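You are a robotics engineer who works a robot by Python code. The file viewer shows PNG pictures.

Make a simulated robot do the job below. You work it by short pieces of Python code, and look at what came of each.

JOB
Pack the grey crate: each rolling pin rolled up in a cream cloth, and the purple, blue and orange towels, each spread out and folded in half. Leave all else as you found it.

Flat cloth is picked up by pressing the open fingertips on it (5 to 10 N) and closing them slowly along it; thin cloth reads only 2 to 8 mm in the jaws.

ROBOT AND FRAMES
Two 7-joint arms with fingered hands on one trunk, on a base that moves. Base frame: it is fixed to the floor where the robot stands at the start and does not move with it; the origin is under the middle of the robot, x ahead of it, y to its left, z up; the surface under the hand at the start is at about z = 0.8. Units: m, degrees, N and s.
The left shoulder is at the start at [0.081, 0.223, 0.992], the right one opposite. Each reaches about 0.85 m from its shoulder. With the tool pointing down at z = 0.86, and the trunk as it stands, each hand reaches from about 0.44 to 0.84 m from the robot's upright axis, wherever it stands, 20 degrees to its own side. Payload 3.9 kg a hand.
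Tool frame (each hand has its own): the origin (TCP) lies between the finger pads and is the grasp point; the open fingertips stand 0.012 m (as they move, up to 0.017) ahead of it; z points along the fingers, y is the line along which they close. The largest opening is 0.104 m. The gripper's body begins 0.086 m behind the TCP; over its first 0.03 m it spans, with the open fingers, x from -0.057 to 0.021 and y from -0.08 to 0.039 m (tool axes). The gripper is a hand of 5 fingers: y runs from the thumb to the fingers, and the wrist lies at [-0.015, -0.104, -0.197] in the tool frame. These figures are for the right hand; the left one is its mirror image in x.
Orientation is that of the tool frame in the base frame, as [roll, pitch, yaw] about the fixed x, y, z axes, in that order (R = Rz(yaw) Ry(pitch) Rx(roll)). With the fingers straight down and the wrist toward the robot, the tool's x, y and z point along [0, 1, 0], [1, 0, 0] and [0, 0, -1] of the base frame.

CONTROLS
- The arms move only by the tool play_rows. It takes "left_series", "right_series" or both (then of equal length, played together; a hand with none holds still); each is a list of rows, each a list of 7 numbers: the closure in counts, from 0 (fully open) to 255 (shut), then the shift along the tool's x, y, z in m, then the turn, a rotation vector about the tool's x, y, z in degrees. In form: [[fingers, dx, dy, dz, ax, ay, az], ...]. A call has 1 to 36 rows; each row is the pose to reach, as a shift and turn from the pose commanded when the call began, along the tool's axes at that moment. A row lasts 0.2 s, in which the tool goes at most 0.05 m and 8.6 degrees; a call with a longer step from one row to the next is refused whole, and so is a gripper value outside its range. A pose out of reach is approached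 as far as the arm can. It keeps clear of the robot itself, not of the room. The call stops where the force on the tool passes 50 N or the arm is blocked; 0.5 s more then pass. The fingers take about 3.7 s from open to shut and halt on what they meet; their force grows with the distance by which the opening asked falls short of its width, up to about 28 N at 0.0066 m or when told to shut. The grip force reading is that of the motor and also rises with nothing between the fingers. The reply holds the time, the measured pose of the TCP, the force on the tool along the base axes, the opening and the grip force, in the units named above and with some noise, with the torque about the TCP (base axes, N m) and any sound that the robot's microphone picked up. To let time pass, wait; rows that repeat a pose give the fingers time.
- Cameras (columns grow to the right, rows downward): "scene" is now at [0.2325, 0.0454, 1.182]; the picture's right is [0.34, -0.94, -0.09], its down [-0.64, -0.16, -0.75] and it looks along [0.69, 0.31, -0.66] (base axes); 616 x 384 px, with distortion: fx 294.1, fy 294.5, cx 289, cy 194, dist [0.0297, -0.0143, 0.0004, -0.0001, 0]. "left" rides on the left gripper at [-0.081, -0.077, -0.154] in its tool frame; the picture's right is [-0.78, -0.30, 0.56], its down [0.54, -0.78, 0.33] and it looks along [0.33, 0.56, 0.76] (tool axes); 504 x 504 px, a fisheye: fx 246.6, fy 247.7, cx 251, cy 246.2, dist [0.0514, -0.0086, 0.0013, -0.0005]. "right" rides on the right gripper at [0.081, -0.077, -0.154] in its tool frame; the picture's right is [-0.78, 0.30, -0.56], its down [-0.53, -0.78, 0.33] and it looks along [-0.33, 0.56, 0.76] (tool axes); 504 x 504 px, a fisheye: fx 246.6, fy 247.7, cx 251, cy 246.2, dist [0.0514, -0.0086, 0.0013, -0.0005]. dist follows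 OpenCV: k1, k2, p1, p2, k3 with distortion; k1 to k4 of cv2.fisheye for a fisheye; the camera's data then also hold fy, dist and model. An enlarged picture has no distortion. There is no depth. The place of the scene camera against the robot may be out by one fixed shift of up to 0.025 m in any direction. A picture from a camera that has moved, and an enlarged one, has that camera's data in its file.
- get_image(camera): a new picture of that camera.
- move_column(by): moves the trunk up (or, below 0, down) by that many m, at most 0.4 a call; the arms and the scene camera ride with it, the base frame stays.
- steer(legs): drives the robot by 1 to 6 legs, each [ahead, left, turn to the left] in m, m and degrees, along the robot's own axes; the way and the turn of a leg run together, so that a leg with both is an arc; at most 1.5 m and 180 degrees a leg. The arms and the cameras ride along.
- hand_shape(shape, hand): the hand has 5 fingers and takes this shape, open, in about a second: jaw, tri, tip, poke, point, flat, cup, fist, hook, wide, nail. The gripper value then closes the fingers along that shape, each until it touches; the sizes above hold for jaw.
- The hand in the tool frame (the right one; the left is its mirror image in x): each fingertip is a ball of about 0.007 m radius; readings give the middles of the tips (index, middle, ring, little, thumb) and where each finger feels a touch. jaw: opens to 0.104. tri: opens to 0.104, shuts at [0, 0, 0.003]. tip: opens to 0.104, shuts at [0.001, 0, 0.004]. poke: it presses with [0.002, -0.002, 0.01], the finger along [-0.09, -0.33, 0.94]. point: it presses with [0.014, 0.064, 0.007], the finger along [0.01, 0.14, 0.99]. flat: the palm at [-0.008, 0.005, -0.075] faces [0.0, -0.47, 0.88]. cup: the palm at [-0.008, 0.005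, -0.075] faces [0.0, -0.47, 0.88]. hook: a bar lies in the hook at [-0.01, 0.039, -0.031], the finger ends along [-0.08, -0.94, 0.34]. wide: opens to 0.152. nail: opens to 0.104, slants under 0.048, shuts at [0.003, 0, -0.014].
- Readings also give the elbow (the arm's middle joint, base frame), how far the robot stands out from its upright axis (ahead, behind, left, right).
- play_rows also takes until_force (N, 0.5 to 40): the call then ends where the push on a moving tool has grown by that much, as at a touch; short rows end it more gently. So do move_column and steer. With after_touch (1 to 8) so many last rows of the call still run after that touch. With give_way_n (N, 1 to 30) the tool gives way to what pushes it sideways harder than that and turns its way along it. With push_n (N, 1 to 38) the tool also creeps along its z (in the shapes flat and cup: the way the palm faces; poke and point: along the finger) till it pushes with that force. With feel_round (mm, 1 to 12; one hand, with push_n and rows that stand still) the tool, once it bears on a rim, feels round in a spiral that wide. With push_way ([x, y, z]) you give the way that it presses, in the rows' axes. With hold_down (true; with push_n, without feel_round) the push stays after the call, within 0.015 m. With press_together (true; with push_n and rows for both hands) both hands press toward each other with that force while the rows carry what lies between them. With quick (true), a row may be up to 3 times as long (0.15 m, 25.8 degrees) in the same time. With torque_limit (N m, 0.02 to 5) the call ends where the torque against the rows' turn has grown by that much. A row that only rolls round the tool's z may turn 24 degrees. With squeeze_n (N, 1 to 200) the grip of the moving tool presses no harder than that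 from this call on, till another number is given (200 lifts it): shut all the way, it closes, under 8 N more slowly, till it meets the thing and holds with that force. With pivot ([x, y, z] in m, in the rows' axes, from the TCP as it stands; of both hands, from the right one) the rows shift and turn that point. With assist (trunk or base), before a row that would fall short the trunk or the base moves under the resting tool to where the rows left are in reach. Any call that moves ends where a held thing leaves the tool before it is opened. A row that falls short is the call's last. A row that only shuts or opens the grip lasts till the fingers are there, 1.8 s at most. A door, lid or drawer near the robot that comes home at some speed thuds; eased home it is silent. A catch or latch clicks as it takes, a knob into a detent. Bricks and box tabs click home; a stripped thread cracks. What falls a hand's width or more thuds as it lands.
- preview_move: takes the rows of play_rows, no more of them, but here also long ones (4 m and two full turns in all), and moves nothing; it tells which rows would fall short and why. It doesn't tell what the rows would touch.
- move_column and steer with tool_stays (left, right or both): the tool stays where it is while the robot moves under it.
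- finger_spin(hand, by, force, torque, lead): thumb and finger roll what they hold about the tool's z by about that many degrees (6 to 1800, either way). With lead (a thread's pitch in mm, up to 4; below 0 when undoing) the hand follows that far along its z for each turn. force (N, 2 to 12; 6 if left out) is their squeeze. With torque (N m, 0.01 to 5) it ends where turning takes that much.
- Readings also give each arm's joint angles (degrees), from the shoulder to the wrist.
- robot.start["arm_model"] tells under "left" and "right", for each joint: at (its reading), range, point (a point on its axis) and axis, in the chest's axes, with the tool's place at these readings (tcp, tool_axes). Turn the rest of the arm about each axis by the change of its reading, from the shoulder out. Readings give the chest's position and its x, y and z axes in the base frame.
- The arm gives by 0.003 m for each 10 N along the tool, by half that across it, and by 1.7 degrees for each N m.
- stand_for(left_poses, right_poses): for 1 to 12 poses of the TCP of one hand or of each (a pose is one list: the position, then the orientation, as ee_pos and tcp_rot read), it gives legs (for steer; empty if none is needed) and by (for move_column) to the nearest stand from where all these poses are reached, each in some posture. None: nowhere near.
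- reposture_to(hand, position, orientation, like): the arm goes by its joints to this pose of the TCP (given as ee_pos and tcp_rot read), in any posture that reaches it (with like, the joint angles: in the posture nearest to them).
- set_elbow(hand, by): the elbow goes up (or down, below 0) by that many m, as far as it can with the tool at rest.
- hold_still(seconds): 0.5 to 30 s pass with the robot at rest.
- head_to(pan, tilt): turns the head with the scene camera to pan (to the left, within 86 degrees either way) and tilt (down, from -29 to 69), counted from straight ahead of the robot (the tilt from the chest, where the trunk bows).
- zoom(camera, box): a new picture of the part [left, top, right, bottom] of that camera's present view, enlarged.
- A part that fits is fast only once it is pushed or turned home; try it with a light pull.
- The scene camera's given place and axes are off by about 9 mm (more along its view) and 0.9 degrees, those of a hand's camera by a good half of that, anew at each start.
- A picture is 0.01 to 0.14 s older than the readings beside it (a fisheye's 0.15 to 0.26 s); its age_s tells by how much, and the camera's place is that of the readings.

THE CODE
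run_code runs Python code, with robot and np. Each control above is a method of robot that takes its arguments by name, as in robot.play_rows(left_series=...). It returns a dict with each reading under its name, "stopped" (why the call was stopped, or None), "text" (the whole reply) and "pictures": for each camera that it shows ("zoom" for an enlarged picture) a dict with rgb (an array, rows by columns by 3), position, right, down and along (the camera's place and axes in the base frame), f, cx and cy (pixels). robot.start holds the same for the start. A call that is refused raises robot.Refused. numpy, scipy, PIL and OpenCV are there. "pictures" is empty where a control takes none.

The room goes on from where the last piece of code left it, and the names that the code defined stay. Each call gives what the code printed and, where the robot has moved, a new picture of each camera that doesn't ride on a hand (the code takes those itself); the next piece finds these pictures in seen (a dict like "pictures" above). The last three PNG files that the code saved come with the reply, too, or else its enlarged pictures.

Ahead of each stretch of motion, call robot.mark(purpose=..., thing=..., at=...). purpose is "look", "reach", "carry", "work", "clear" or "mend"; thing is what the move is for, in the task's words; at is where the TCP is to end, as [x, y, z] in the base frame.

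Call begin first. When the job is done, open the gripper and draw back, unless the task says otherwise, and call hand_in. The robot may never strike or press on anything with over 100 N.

Request:
begin()

```text
The code runs in /workdir/runs/start0.
time: 0.0
left_ee_pos: [0.3506, 0.4207, 1.013]
left_tcp_rot: [-180.0, 0.1, 90.0]
left_ft_force: [0.0, 0.0, 0.0]
left_torque: [0.0, 0.0, 0.0]
left_finger_gap: 0.1036
left_grip_force: 0.0
left_shape: jaw
left_fingertips: [[-0.0064, 0.0581, 0.0023], [0.0106, 0.0588, 0.004], [0.0284, 0.0596, 0.0002], [0.0431, 0.0572, -0.019], [-0.0002, -0.0583, 0.0023]]
left_joint angles: [-52.2, 84.9, 118.4, 121.0, 98.7, -101.9, 27.1]
left_elbow: [0.067, 0.551, 0.996]
right_ee_pos: [0.5033, -0.0237, 0.9997]
right_tcp_rot: [-179.9, 0.0, 90.0]
right_ft_force: [0.0, 0.0, 0.0]
right_torque: [0.0, 0.0, 0.0]
right_finger_gap: 0.1036
right_grip_force: 0.0
right_shape: jaw
right_fingertips: [[0.0065, 0.0582, 0.0029], [-0.011, 0.0593, 0.0037], [-0.0274, 0.0583, -0.0002], [-0.0438, 0.0575, -0.0182], [0.0, -0.0594, 0.0019]]
right_joint angles: [128.5, 22.7, -79.1, 104.1, -100.3, 98.4, -100.5]
right_elbow: [0.363, -0.332, 1.121]
trunk travel left (down, up): [-0.124, 0.267]
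robot x, y, heading: [0.0007, -0.001, -0.1]
stands out: [0.58, 0.44, 0.62, 0.39]
chest position: [0.0439, 0.0017, 1.001]
chest axes: [[0.9679, -0.0004, -0.2512], [0.0, 1.0, -0.0017], [0.2512, 0.0017, 0.9679]]
head pan, tilt: [20.4, 27.7]
at 0 s; pictures: scene
```

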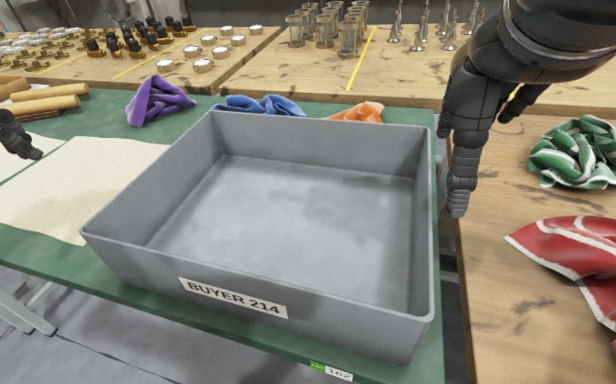

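```python
import numpy as np, cv2, json, os
from PIL import Image
print(os.getcwd())
print({k:(v if k!='pictures' else list(v.keys())) for k,v in robot.start.items() if k!='text'})
def save(p,name,scale=1):
    im=Image.fromarray(np.asarray(p['rgb']).astype(np.uint8))
    if scale!=1: im=im.resize((int(im.width*scale),int(im.height*scale)),Image.LANCZOS)
    im.save(name)
S0=robot.get_image(camera='scene')['pictures']['scene']
L0=robot.get_image(camera='left')['pictures']['left']
R0=robot.get_image(camera='right')['pictures']['right']
print({k:v for k,v in S0.items() if k!='rgb'})
print({k:v for k,v in L0.items() if k!='rgb'})
save(S0,'s.png',2);save(L0,'l.png',2);save(R0,'r.png',2)
```

```text
/workdir/runs/start0
{'stopped': None, 'time': 0.0, 'left_ee_pos': [0.3506, 0.4207, 1.013], 'left_tcp_rot': [-180.0, 0.1, 90.0], 'left_ft_force': [0.0, 0.0, 0.0], 'left_torque': [0.0, 0.0, 0.0], 'left_finger_gap': 0.1036, 'left_grip_force': 0.0, 'left_shape': 'jaw', 'left_fingertips': [[-0.0064, 0.0581, 0.0023], [0.0106, 0.0588, 0.004], [0.0284, 0.0596, 0.0002], [0.0431, 0.0572, -0.019], [-0.0002, -0.0583, 0.0023]], 'left_joint angles': [-52.2, 84.9, 118.4, 121.0, 98.7, -101.9, 27.1], 'left_elbow': [0.067, 0.551, 0.996], 'right_ee_pos': [0.5033, -0.0237, 0.9997], 'right_tcp_rot': [-179.9, 0.0, 90.0], 'right_ft_force': [0.0, 0.0, 0.0], 'right_torque': [0.0, 0.0, 0.0], 'right_finger_gap': 0.1036, 'right_grip_force': 0.0, 'right_shape': 'jaw', 'right_fingertips': [[0.0065, 0.0582, 0.0029], [-0.011, 0.0593, 0.0037], [-0.0274, 0.0583, -0.0002], [-0.0438, 0.0575, -0.0182], [0.0, -0.0594, 0.0019]], 'right_joint angles': [128.5, 22.7, -79.1, 104.1, -100.3, 98.4, -100.5], 'right_elbow': [0.363, -0.332, 1.121], 'trunk travel left (down, up)': [-0.124, 0.267], 'robot x, y, heading': [0.0007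, -0.001, -0.1], 'stands out': [0.58, 0.44, 0.62, 0.39], 'chest position': [0.0439, 0.0017, 1.001], 'chest axes': [[0.9679, -0.0004, -0.2512], [0.0, 1.0, -0.0017], [0.2512, 0.0017, 0.9679]], 'head pan, tilt': [20.4, 27.7], 'pictures': ['scene', 'right', 'left'], 'arm_model': {'left': {'at': [-52.18, 84.93, 118.37, 121.0, 98.7, -101.92, 27.11], 'range': [[-66.0, 170.0], [-23.0, 147.0], [-147.0, 147.0], [2.0, 144.0], [-164.0, 164.0], [-115.0, 115.0], [-172.0, 172.0]], 'point': [[0.0383, 0.1518, 0.0006], [0.0383, 0.2213, 0.0007], [0.0314, 0.3192, -0.0045], [0.0233, 0.5492, 0.0018], [0.0629, 0.5237, 0.0887], [0.1408, 0.4317, 0.2552], [0.1839, 0.4318, 0.2211]], 'axis': [[0.0004, -1.0, -0.0017], [0.6143, 0.0016, -0.7891], [0.0701, -0.9962, 0.0526], [0.914, 0.043, -0.4035], [-0.3787, 0.4477, -0.81], [-0.2823, -0.8894, -0.3595], [-0.7842, -0.0019, 0.6205]], 'slides': [False, False, False, False, False, False, False], 'tcp': [0.2917, 0.4172, 0.0908], 'tool_axes': [[-0.0005, 1.0, 0.0025], [0.9675, -0.0002, 0.2528], [0.2528, 0.0025, -0.9675]]}, 'right': {'at': [128.46, 22.75, -79.1, 104.09, -100.28, 98.36, -100.52], 'range': [[-66.0, 170.0], [-23.0, 147.0], [-147.0, 147.0], [2.0, 144.0], [-164.0, 164.0], [-115.0, 115.0], [-172.0, 172.0]], 'point': [[0.0385, -0.1553, 0.0001], [0.0385, -0.2248, 0.0], [0.1094, -0.2628, 0.0564], [0.2784, -0.3336, 0.1957], [0.2931, -0.2426, 0.2315], [0.2926, -0.0427, 0.2797], [0.3357, -0.0426, 0.2455]], 'axis': [[0.0004, -1.0, -0.0017], [0.6232, 0.0016, -0.7821], [0.7214, -0.3874, 0.574], [-0.669, -0.1758, 0.7221], [-0.0022, 0.9721, 0.2347], [-0.6119, 0.1843, -0.7692], [0.7828, 0.0024, -0.6222]], 'slides': [False, False, False, False, False, False, False], 'tcp': [0.4432, -0.0271, 0.115], 'tool_axes': [[-0.0007, 1.0, 0.0029], [0.9681, 0.0, 0.2507], [0.2507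, 0.003, -0.968]]}}}
{'position': array([0.2325, 0.0454, 1.182 ]), 'right': array([ 0.3367, -0.9377, -0.0858]), 'down': array([-0.6445, -0.1631, -0.747 ]), 'along': array([ 0.6864,  0.3068, -0.6593]), 'f': 294.1, 'cx': 289.0, 'cy': 194.0, 'fy': 294.5, 'dist': array([ 0.0297, -0.0143,  0.0004, -0.0001,  0.    ]), 'model': 'radial', 'age_s': 0.026}
{'position': array([0.2725, 0.3385, 1.1664]), 'right': array([-0.2949, -0.777 , -0.5561]), 'down': array([-0.7774,  0.5335, -0.3333]), 'along': array([ 0.5557,  0.334 , -0.7613]), 'f': 246.6, 'cx': 251.0, 'cy': 246.2, 'fy': 247.7, 'dist': array([ 0.0514, -0.0086,  0.0013, -0.0005]), 'model': 'fisheye', 'age_s': 0.225}
at 0 s; pictures: s.png, l.png, r.png
```

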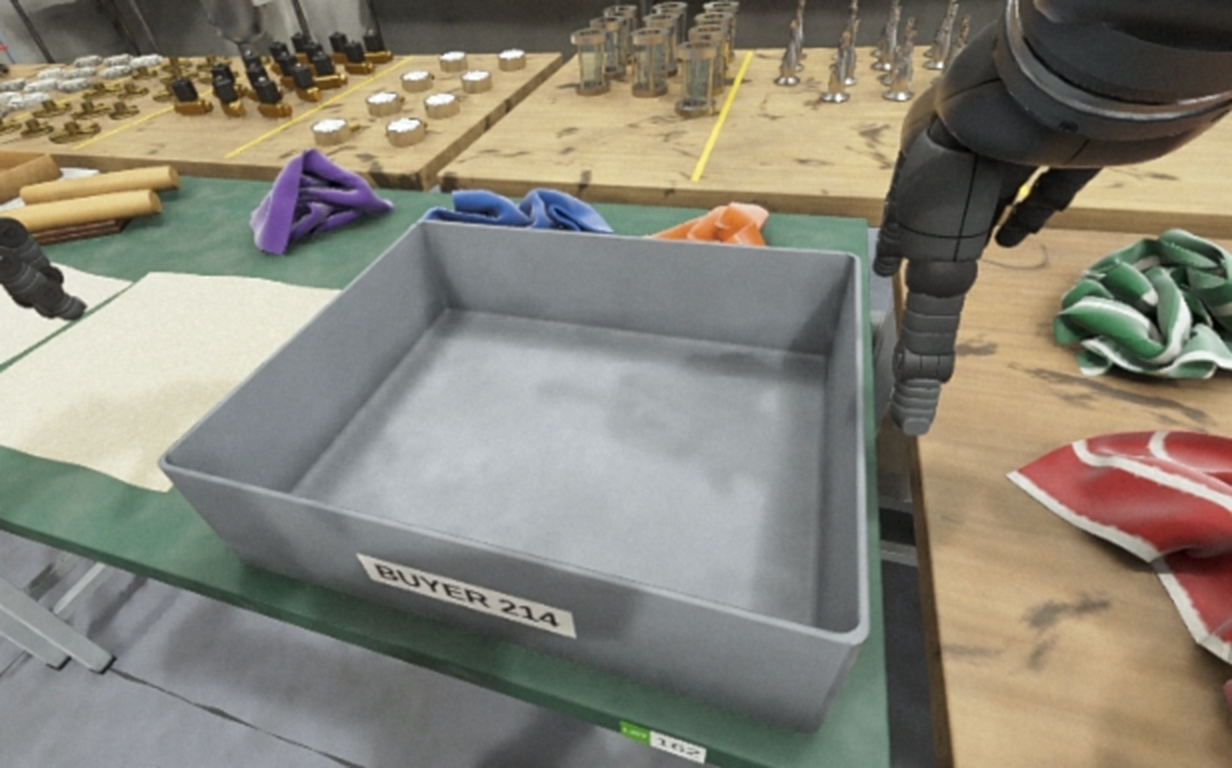

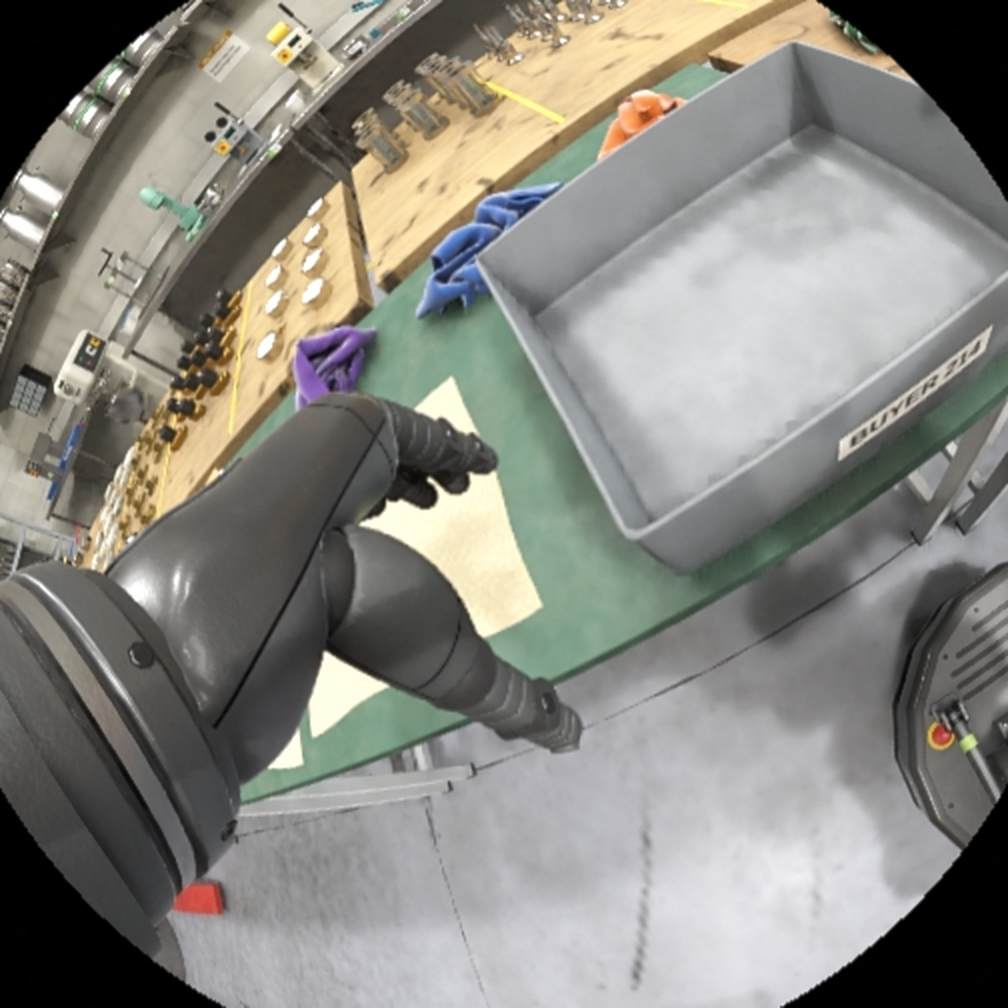

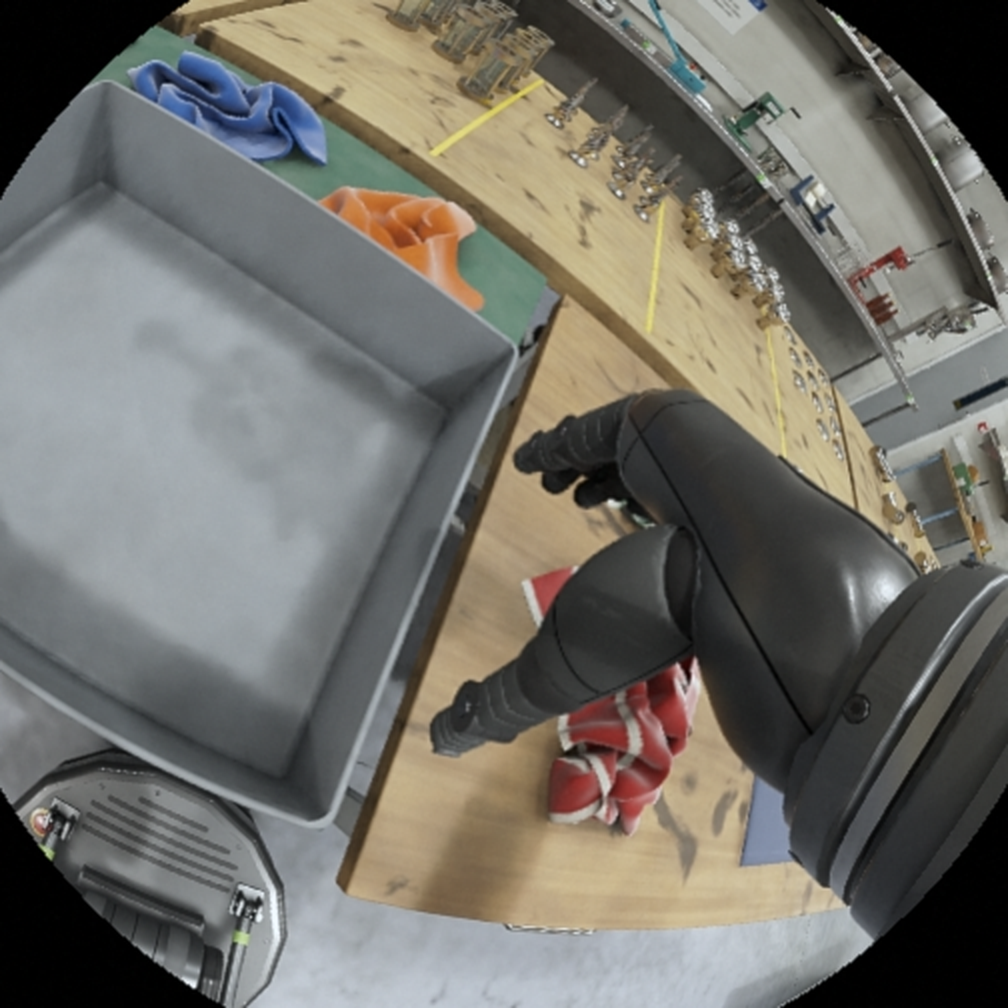

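```python
robot.mark(purpose='look',thing='cream cloths and rolling pins',at=[0.35,0.42,1.013])
r=robot.head_to(pan=60,tilt=22)
print(r['text'])
S1=robot.get_image(camera='scene')['pictures']['scene']
print({k:v for k,v in S1.items() if k!='rgb'})
save(S1,'s.png',2)
```

```text
time: 1.5
left_ee_pos: [0.3503, 0.4208, 1.0132]
left_tcp_rot: [-180.0, 0.1, 90.0]
left_ft_force: [0.0, 0.2, 0.1]
left_torque: [-0.01, 0.02, -0.02]
left_finger_gap: 0.1036
left_grip_force: 0.1
left_shape: jaw
left_fingertips: [[-0.0064, 0.0581, 0.0023], [0.0106, 0.0588, 0.004], [0.0284, 0.0596, 0.0002], [0.0431, 0.0572, -0.019], [-0.0002, -0.0583, 0.0023]]
left_joint angles: [-52.1, 85.0, 118.4, 120.9, 98.8, -102.0, 27.1]
left_elbow: [0.067, 0.551, 0.996]
right_ee_pos: [0.5037, -0.0239, 0.9996]
right_tcp_rot: [-179.8, 0.1, 90.0]
right_ft_force: [-0.1, 0.1, 0.0]
right_torque: [-0.02, 0.0, -0.01]
right_finger_gap: 0.1036
right_grip_force: 0.0
right_shape: jaw
right_fingertips: [[0.0065, 0.0582, 0.0029], [-0.011, 0.0593, 0.0037], [-0.0274, 0.0583, -0.0002], [-0.0438, 0.0575, -0.0182], [0.0, -0.0594, 0.0019]]
right_joint angles: [128.4, 22.7, -79.1, 104.0, -100.3, 98.4, -100.7]
right_elbow: [0.363, -0.332, 1.121]
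trunk travel left (down, up): [-0.124, 0.267]
robot x, y, heading: [0.0007, -0.001, -0.1]
stands out: [0.58, 0.44, 0.62, 0.39]
chest position: [0.0439, 0.0018, 1.001]
chest axes: [[0.9679, -0.0004, -0.2512], [0.0, 1.0, -0.0018], [0.2512, 0.0017, 0.9679]]
head pan, tilt: [60.0, 22.0]
{'position': array([0.1842, 0.1129, 1.2075]), 'right': array([ 0.8385, -0.4999, -0.2167]), 'down': array([-0.4139, -0.3259, -0.85  ]), 'along': array([ 0.3543,  0.8025, -0.4802]), 'f': 294.1, 'cx': 289.0, 'cy': 194.0, 'fy': 294.5, 'dist': array([ 0.0297, -0.0143,  0.0004, -0.0001,  0.    ]), 'model': 'radial', 'age_s': 0.014}
at 1 s; pictures: scene, s.png
```

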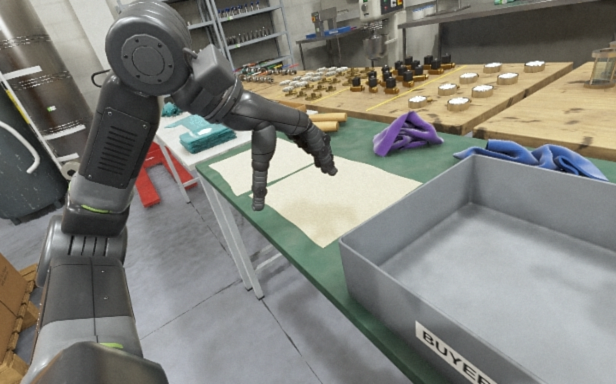

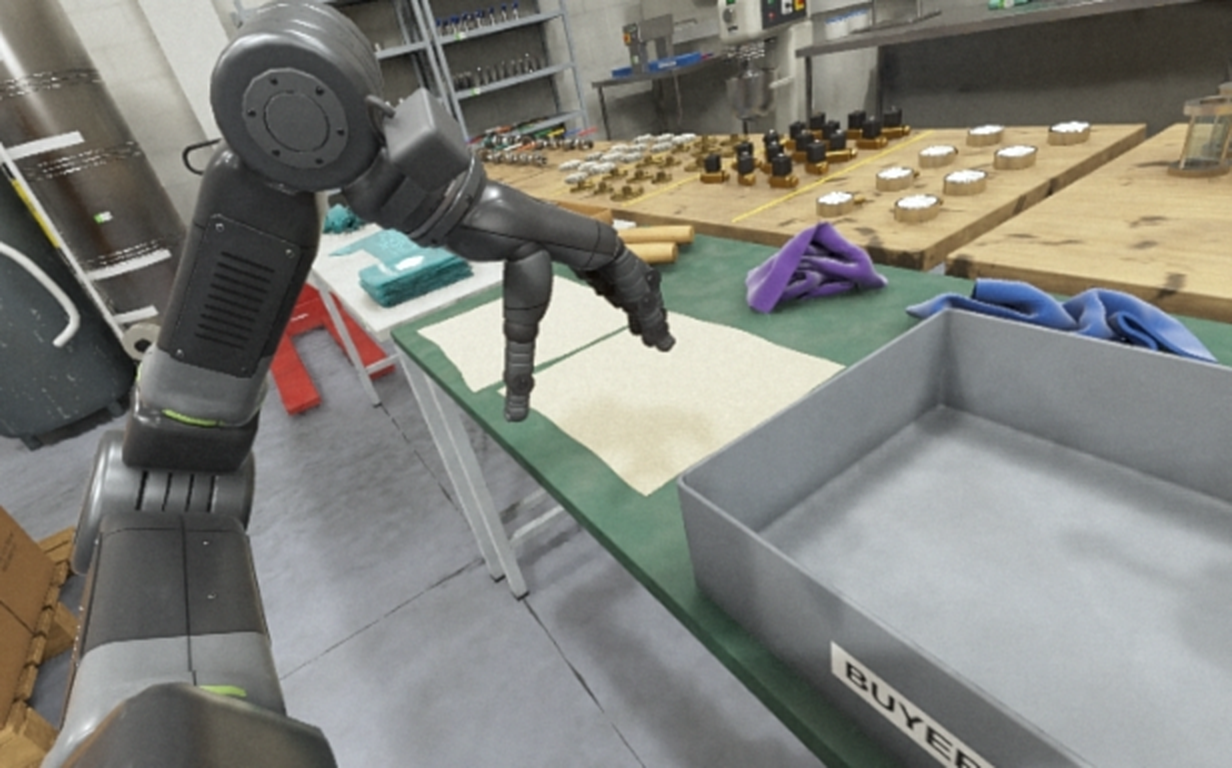

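```python
from scipy.spatial.transform import Rotation as Rot
def cam_R(p): return np.stack([np.array(p['right']),np.array(p['down']),np.array(p['along'])],0)
def proj(p,X):
    X=np.atleast_2d(np.asarray(X,float))
    c=(X-np.array(p['position']))@cam_R(p).T
    f=p['f'];fy=p.get('fy',f);d=p.get('dist',None);m=p.get('model',None)
    if m=='fisheye':
        r=np.hypot(c[:,0],c[:,1]);th=np.arctan2(r,c[:,2])
        td=th*(1+d[0]*th**2+d[1]*th**4+d[2]*th**6+d[3]*th**8)
        s=td/np.maximum(r,1e-9);x=c[:,0]*s;y=c[:,1]*s
        bad=th>1.35
    else:
        z=np.maximum(c[:,2],1e-6);x=c[:,0]/z;y=c[:,1]/z;bad=(c[:,2]<1e-3)|(x*x+y*y>2.6)
        if d is not None and len(d)>=5:
            r2=x*x+y*y;k=1+d[0]*r2+d[1]*r2**2+d[4]*r2**3
            x,y=x*k+2*d[2]*x*y+d[3]*(r2+2*x*x),y*k+d[2]*(r2+2*y*y)+2*d[3]*x*y
    uv=np.stack([f*x+p['cx'],fy*y+p['cy']],1);uv[bad]=-1e4
    return uv
def ray(p,u,v):
    f=p['f'];fy=p.get('fy',f);d=p.get('dist',None);m=p.get('model',None)
    K=np.array([[f,0,p['cx']],[0,fy,p['cy']],[0,0,1.]])
    if m=='fisheye':
        x=(u-p['cx'])/f;y=(v-p['cy'])/fy;td=np.hypot(x,y);th=td
        for i in range(20): th=td/(1+d[0]*th**2+d[1]*th**4+d[2]*th**6+d[3]*th**8)
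        c=np.array([x/max(td,1e-9)*np.sin(th),y/max(td,1e-9)*np.sin(th),np.cos(th)])
    elif d is not None and len(d)>=5:
        q=cv2.undistortPointsIter(np.array([[[u,v]]],float),K,np.array(d,float),None,None,(3,50,1e-9))[0,0];c=np.array([q[0],q[1],1])
    else: c=np.array([(u-p['cx'])/f,(v-p['cy'])/fy,1])
    w=cam_R(p).T@c
    return w/np.linalg.norm(w)
def onz(p,u,v,z):
    w=ray(p,u,v);o=np.array(p['position']);return o+w*(z-o[2])/w[2]
def tri(*obs):
    A=np.zeros((3,3));b=np.zeros(3)
    for p,u,v in obs:
        w=ray(p,u,v);M=np.eye(3)-np.outer(w,w);A+=M;b+=M@np.array(p['position'])
    X=np.linalg.solve(A,b)
    return X.round(4),[round(float(np.linalg.norm((np.eye(3)-np.outer(ray(p,u,v),ray(p,u,v)))@(X-np.array(p['position'])))),4) for p,u,v in obs]
def ortho(p,x0,x1,y0,y1,z,res=0.001,name=None,grid=0.05,marks=None):
    # picture: up = +x, left = +y
    xs=np.arange(x1,x0,-res);ys=np.arange(y1,y0,-res)
    Yg,Xg=np.meshgrid(ys,xs)
    uv=proj(p,np.stack([Xg.ravel(),Yg.ravel(),np.full(Xg.size,z)],1)).astype(np.float32)
    im=cv2.remap(np.asarray(p['rgb']).astype(np.uint8),uv[:,0].reshape(Xg.shape),uv[:,1].reshape(Xg.shape),cv2.INTER_CUBIC)
    raw=im.copy()
    if grid:
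        ov=im.copy()
        for x in np.arange(np.ceil(x0/grid)*grid,x1,grid):
            r=int(round((x1-x)/res));cv2.line(ov,(0,r),(im.shape[1],r),(255,255,255),1)
        for y in np.arange(np.ceil(y0/grid)*grid,y1,grid):
            c=int(round((y1-y)/res));cv2.line(ov,(c,0),(c,im.shape[0]),(255,255,255),1)
        im=cv2.addWeighted(ov,0.3,im,0.7,0)
        for x in np.arange(np.ceil(x0/grid)*grid,x1,grid):
            r=int(round((x1-x)/res));cv2.putText(im,'%.2f'%x,(2,r-2),0,0.42,(255,0,0),1,cv2.LINE_AA)
        for y in np.arange(np.ceil(y0/grid)*grid,y1,grid):
            c=int(round((y1-y)/res));cv2.putText(im,'%.2f'%y,(c+1,12),0,0.42,(255,0,0),1,cv2.LINE_AA)
    for m in (marks or []):
        cv2.drawMarker(im,(int(round((y1-m[1])/res)),int(round((x1-m[0])/res))),(255,0,255),cv2.MARKER_CROSS,12,1)
    if name: Image.fromarray(im).save(name)
    return raw
# cloth corners
print('cloth near right',tri((S0,166/2,491/2),(S1,646/2,495/2),(L0,543/2,606/2)))
print('cloth far right',tri((S1,845/2,367/2),(L0,452/2,376/2)))
print('crate rim near left',tri((S0,162/2,463/2),(S1,680/2,480/2),(L0,631/2,537/2)))
print('crate rim far left',tri((S0,420/2,221/2),(S1,947/2,308/2),(L0,478/2,259/2),(R0,106/2,81/2)))
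print('crate rim far right',tri((S0,858/2,254/2),(L0,794/2,43/2),(R0,518/2,348/2)))
print('crate rim near right',tri((S0,864/2,640/2),(R0,327/2,825/2)))
print('crate floor far left',tri((S0,447/2,307/2),(S1,943/2,405/2),(L0,535/2,316/2),(R0,104/2,181/2)))
print('crate floor far right',tri((S0,829/2,355/2),(L0,812/2,124/2),(R0,446/2,410/2)))
ortho(S0,0.2,1.1,-0.4,1.2,0.8,0.0013,'a.png',0.1)
ortho(S1,0.2,1.1,0.0,1.6,0.8,0.0013,'b.png',0.1)
ortho(L0,0.2,1.1,-0.2,1.4,0.8,0.0013,'c.png',0.1)
```

```text
cloth near right (array([0.3942, 0.4834, 0.8437]), [0.0047, 0.007, 0.0058])
cloth far right (array([0.6435, 0.4755, 0.8688]), [0.0017, 0.0017])
crate rim near left (array([0.3656, 0.3824, 0.9387]), [0.0041, 0.0049, 0.0049])
crate rim far left (array([0.6915, 0.3918, 0.9288]), [0.0089, 0.014, 0.0103, 0.0151])
crate rim far right (array([ 0.6969, -0.0059,  0.9297]), [0.0054, 0.0087, 0.0067])
crate rim near right (array([ 0.3896, -0.019 ,  0.9086]), [0.0069, 0.0069])
crate floor far left (array([0.6916, 0.3875, 0.8281]), [0.0094, 0.0123, 0.0087, 0.0153])
crate floor far right (array([ 0.697 , -0.0032,  0.8285]), [0.0047, 0.0073, 0.0061])
at 1 s; pictures: a.png, b.png, c.png
```

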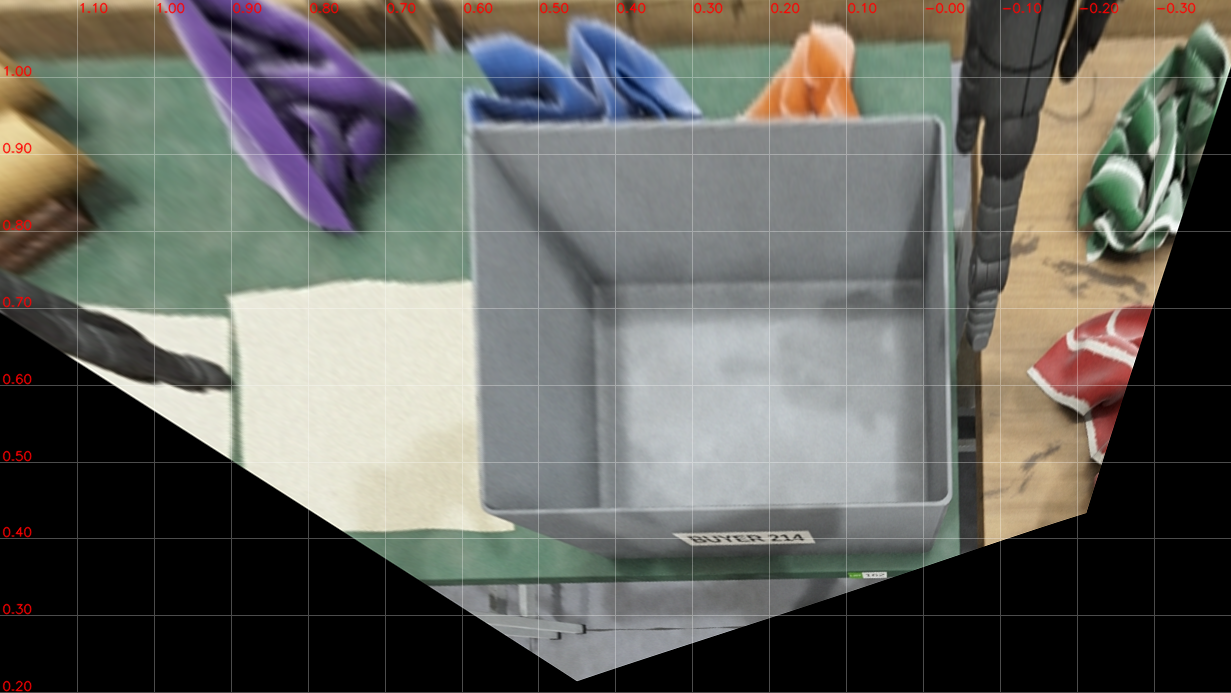

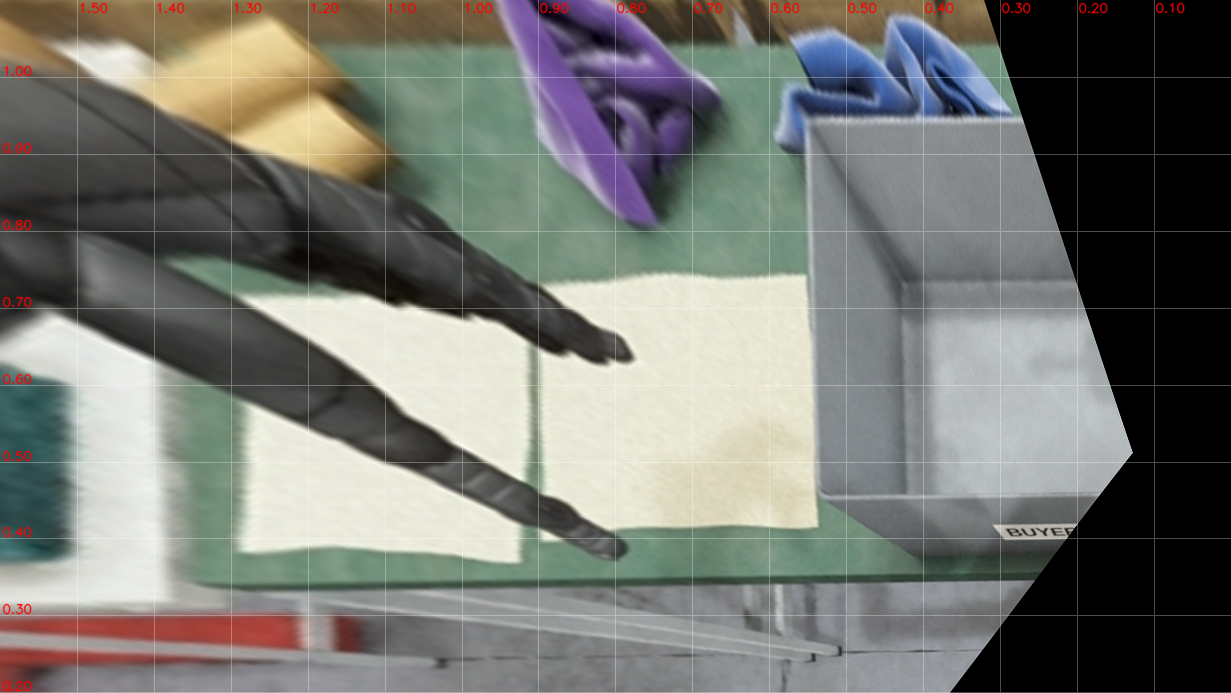

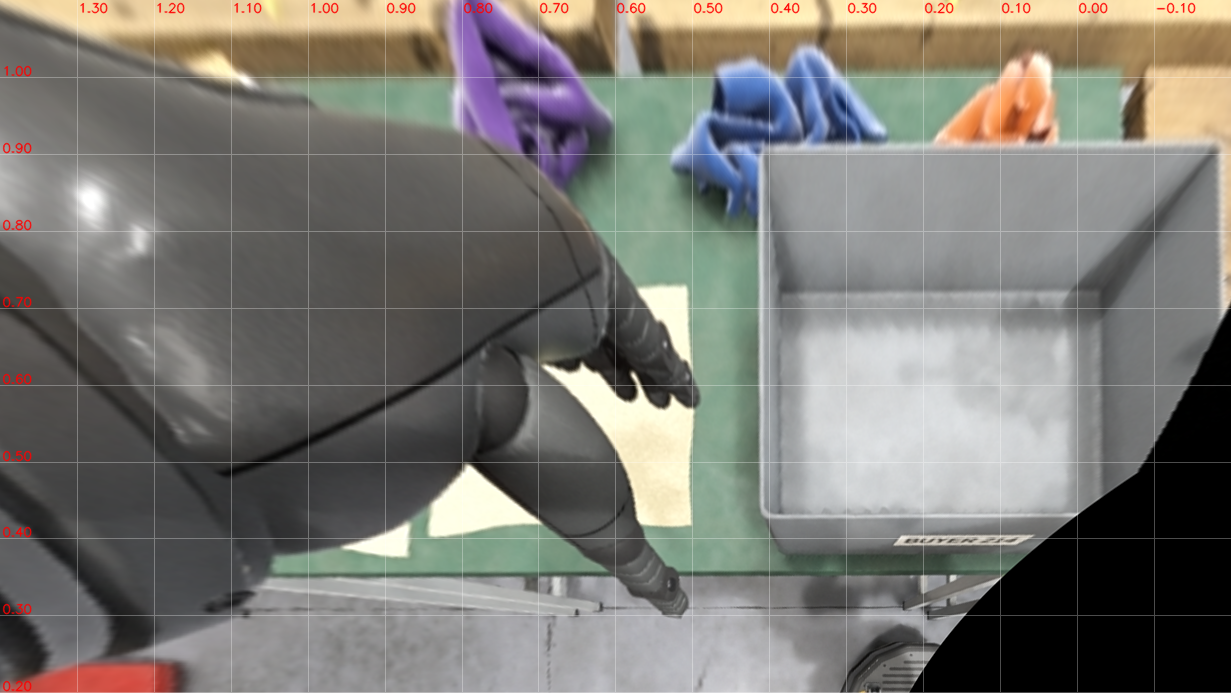

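```python
for n,(u,v,z) in {'pallet':(78,545,0.12),'pallet2':(40,690,0.12),'pallet3':(60,760,0.0),'bin':(125,410,0),'bin2':(20,450,0),'red':(300,413,0),'leg':(522,598,0),'leg2':(495,580,0),'leg3':(378,405,0)}.items():
    print(n,onz(S1,u/2,v/2,z).round(2))
ortho(S1,-1.0,1.1,0.0,2.6,0.0,0.0025,'a.png',0.2)
z=robot.zoom(camera='scene',box=[220,80,380,180])['pictures']['zoom'];save(z,'b.png');print({k:(v if k!='rgb' else v.shape) for k,v in z.items()})
```

```text
pallet [-0.77  2.48  0.12]
pallet2 [-0.74  1.77  0.12]
pallet3 [-0.74  1.63  0.  ]
bin [-0.86  4.19  0.  ]
bin2 [-1.37  4.19  0.  ]
red [0.02 3.1  0.  ]
leg [0.39 1.28 0.  ]
leg2 [0.35 1.39 0.  ]
leg3 [0.35 2.81 0.  ]
{'position': array([0.1842, 0.1129, 1.2075]), 'right': array([ 0.8385, -0.4999, -0.2167]), 'down': array([-0.4139, -0.3259, -0.85  ]), 'along': array([ 0.3543,  0.8025, -0.4802]), 'f': 1134.8, 'cx': 265.8, 'cy': 438.2, 'age_s': 0.014, 'rgb': (385, 616, 3)}
at 1 s; pictures: a.png, b.png
```

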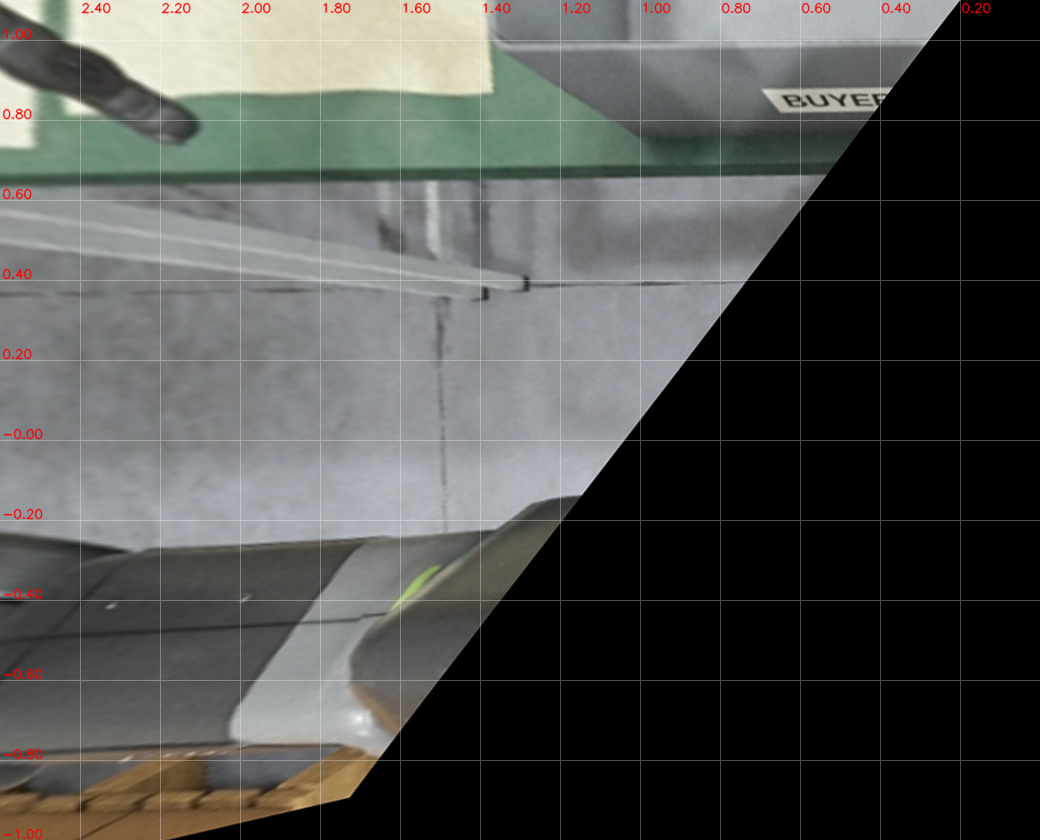

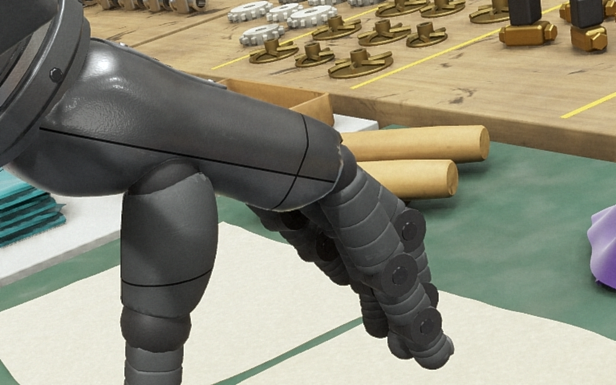

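```python
robot.mark(purpose='reach',thing='rolling pins and cream cloths',at=[0.35,1.30,1.013])
r=robot.steer(legs=[[0,0.88,0]])
print(r['text'])
r=robot.head_to(pan=5,tilt=30)
S2=robot.get_image(camera='scene')['pictures']['scene']
L2=robot.get_image(camera='left')['pictures']['left']
R2=robot.get_image(camera='right')['pictures']['right']
print({k:v for k,v in S2.items() if k!='rgb'})
save(S2,'s.png',2);save(L2,'l.png',2);save(R2,'r.png',2)
```

```text
time: 6.6
left_ee_pos: [0.3541, 1.3003, 1.0138]
left_tcp_rot: [-180.0, 0.0, 89.7]
left_ft_force: [0.1, -0.1, -0.2]
left_torque: [0.01, 0.0, -0.01]
left_finger_gap: 0.1036
left_grip_force: 0.1
left_shape: jaw
left_fingertips: [[-0.0064, 0.0581, 0.0023], [0.0106, 0.0588, 0.004], [0.0284, 0.0596, 0.0002], [0.0431, 0.0572, -0.019], [-0.0002, -0.0583, 0.0023]]
left_joint angles: [-52.1, 85.1, 118.4, 121.0, 98.8, -102.1, 27.2]
left_elbow: [0.072, 1.433, 0.996]
right_ee_pos: [0.5048, 0.8552, 0.9995]
right_tcp_rot: [-179.8, 0.0, 89.7]
right_ft_force: [0.0, 0.2, 0.0]
right_torque: [-0.03, -0.01, -0.02]
right_finger_gap: 0.1036
right_grip_force: 0.0
right_shape: jaw
right_fingertips: [[0.0065, 0.0582, 0.0029], [-0.011, 0.0593, 0.0037], [-0.0274, 0.0583, -0.0002], [-0.0438, 0.0575, -0.0182], [0.0, -0.0594, 0.0019]]
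right_joint angles: [128.4, 22.9, -79.1, 104.2, -100.2, 98.4, -100.6]
right_elbow: [0.363, 0.549, 1.121]
trunk travel left (down, up): [-0.124, 0.267]
robot x, y, heading: [0.0013, 0.8791, -0.5]
stands out: [0.58, 0.44, 0.62, 0.39]
chest position: [0.0458, 0.8834, 1.001]
chest axes: [[0.9679, -0.0047, -0.2512], [0.0046, 1.0, -0.0011], [0.2512, 0.0, 0.9679]]
head pan, tilt: [60.0, 22.0]
{'position': array([0.2388, 0.8944, 1.176 ]), 'right': array([ 0.0814, -0.9965, -0.0206]), 'down': array([-0.6991, -0.0424, -0.7138]), 'along': array([ 0.7104,  0.0725, -0.7001]), 'f': 294.1, 'cx': 289.0, 'cy': 194.0, 'fy': 294.5, 'dist': array([ 0.0297, -0.0143,  0.0004, -0.0001,  0.    ]), 'model': 'radial', 'age_s': 0.036}
at 8 s; pictures: scene, s.png, l.png, r.png
```

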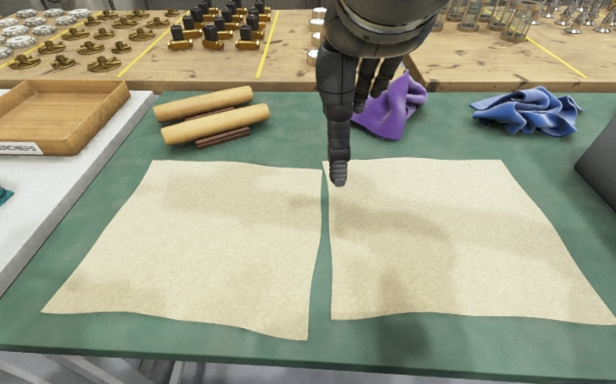

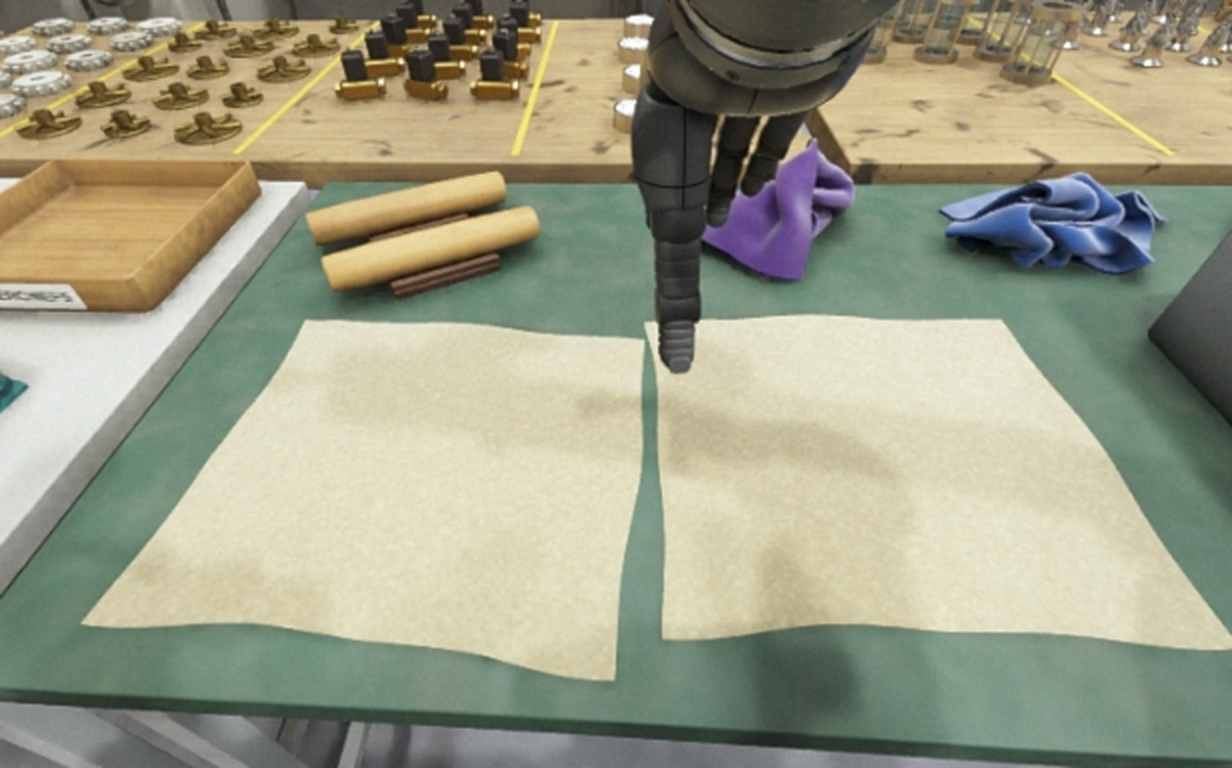

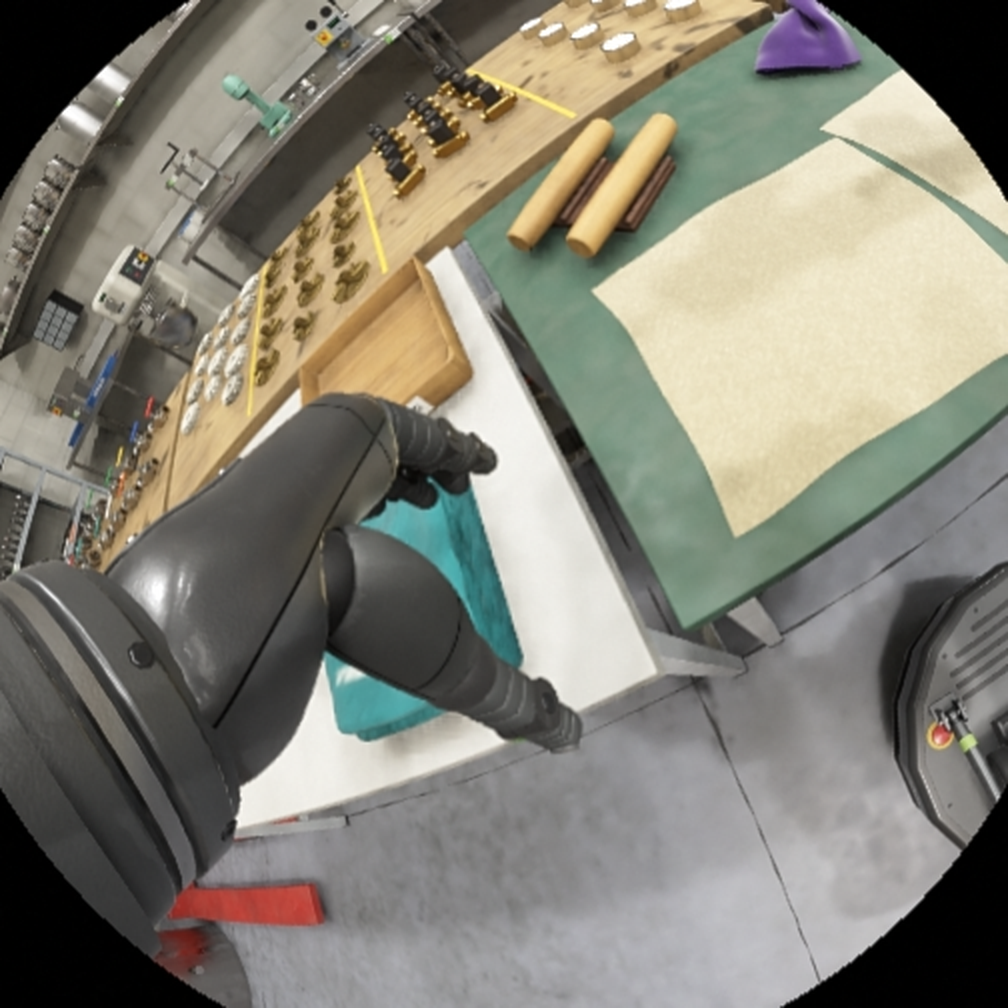

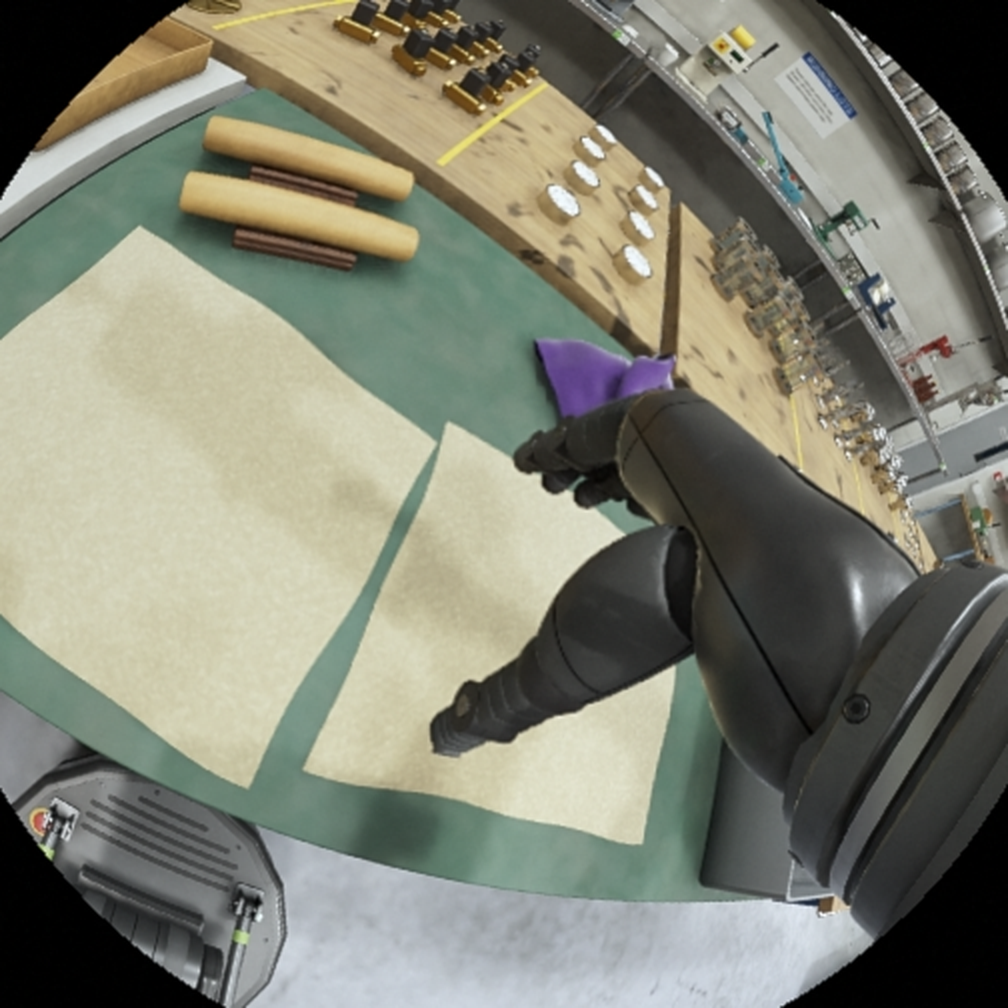

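```python
print('A far left',tri((S2,304/2,320/2),(L2,592/2,290/2),(R2,140/2,226/2)))
print('A far right',tri((S2,644/2,339/2),(L2,836/2,138/2),(R2,437/2,443/2)))
print('A near left',tri((S2,82/2,624/2),(L2,737/2,537/2)))
print('A near right',tri((S2,615/2,680/2),(R2,249/2,788/2)))
print('B far left',tri((S2,645/2,322/2),(L2,820/2,128/2),(R2,448/2,422/2)))
print('B near left',tri((S2,663/2,638/2),(R2,303/2,770/2)))
print('B near right',tri((S2,1232/2,648/2),(R2,643/2,844/2)))
print('B near right start',tri((S0,166/2,491/2),(R2,643/2,844/2),(L0,543/2,606/2)))
print('table far left',tri((S2,323/2,183/2),(L2,464/2,232/2),(R2,259/2,88/2)))
z1=robot.zoom(camera='scene',box=[140,70,290,164])['pictures']['zoom'];save(z1,'a.png',2)
z2=robot.zoom(camera='right',box=[80,40,230,150])['pictures']['zoom'];save(z2,'b.png',2)
z3=robot.zoom(camera='left',box=[240,40,350,140])['pictures']['zoom'];save(z3,'c.png',2)
for z in (z1,z2,z3):print({k:(v if k!='rgb' else v.shape) for k,v in z.items()})
```

```text
A far left (array([0.6811, 1.1969, 0.8191]), [0.012, 0.0042, 0.0111])
A far right (array([0.6697, 0.869 , 0.8187]), [0.0056, 0.0073, 0.008])
A near left (array([0.376 , 1.2159, 0.8258]), [0.0036, 0.0036])
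A near right (array([0.3757, 0.883 , 0.7958]), [0.008, 0.008])
B far left (array([0.6935, 0.8687, 0.8209]), [0.005, 0.0066, 0.0075])
B near left (array([0.4024, 0.8541, 0.7984]), [0.0075, 0.0075])
B near right (array([0.4239, 0.5065, 0.7987]), [0.0063, 0.0063])
B near right start (array([0.4155, 0.5071, 0.8085]), [0.0134, 0.0104, 0.0091])
table far left (array([0.9423, 1.2784, 0.8306]), [0.012, 0.005, 0.0107])
{'position': array([0.2388, 0.8944, 1.176 ]), 'right': array([ 0.0814, -0.9965, -0.0206]), 'down': array([-0.6991, -0.0424, -0.7138]), 'along': array([ 0.7104,  0.0725, -0.7001]), 'f': 1210.3, 'cx': 610.3, 'cy': 507.4, 'age_s': 0.036, 'rgb': (385, 616, 3)}
{'position': array([0.4313, 0.9385, 1.1533]), 'right': array([ 0.2951, -0.7763,  0.557 ]), 'down': array([-0.7796, -0.5327, -0.3293]), 'along': array([ 0.5524, -0.3371, -0.7624]), 'f': 508.9, 'cx': 549.1, 'cy': 685.0, 'age_s': 0.182, 'rgb': (504, 504, 3)}
{'position': array([0.2757, 1.22  , 1.1667]), 'right': array([-0.2991, -0.7762, -0.555 ]), 'down': array([-0.7751,  0.5369, -0.333 ]), 'along': array([ 0.5565,  0.3307, -0.7622]), 'f': 758.9, 'cx': 68.7, 'cy': 847.3, 'age_s': 0.202, 'rgb': (504, 504, 3)}
at 8 s; pictures: a.png, b.png, c.png
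```

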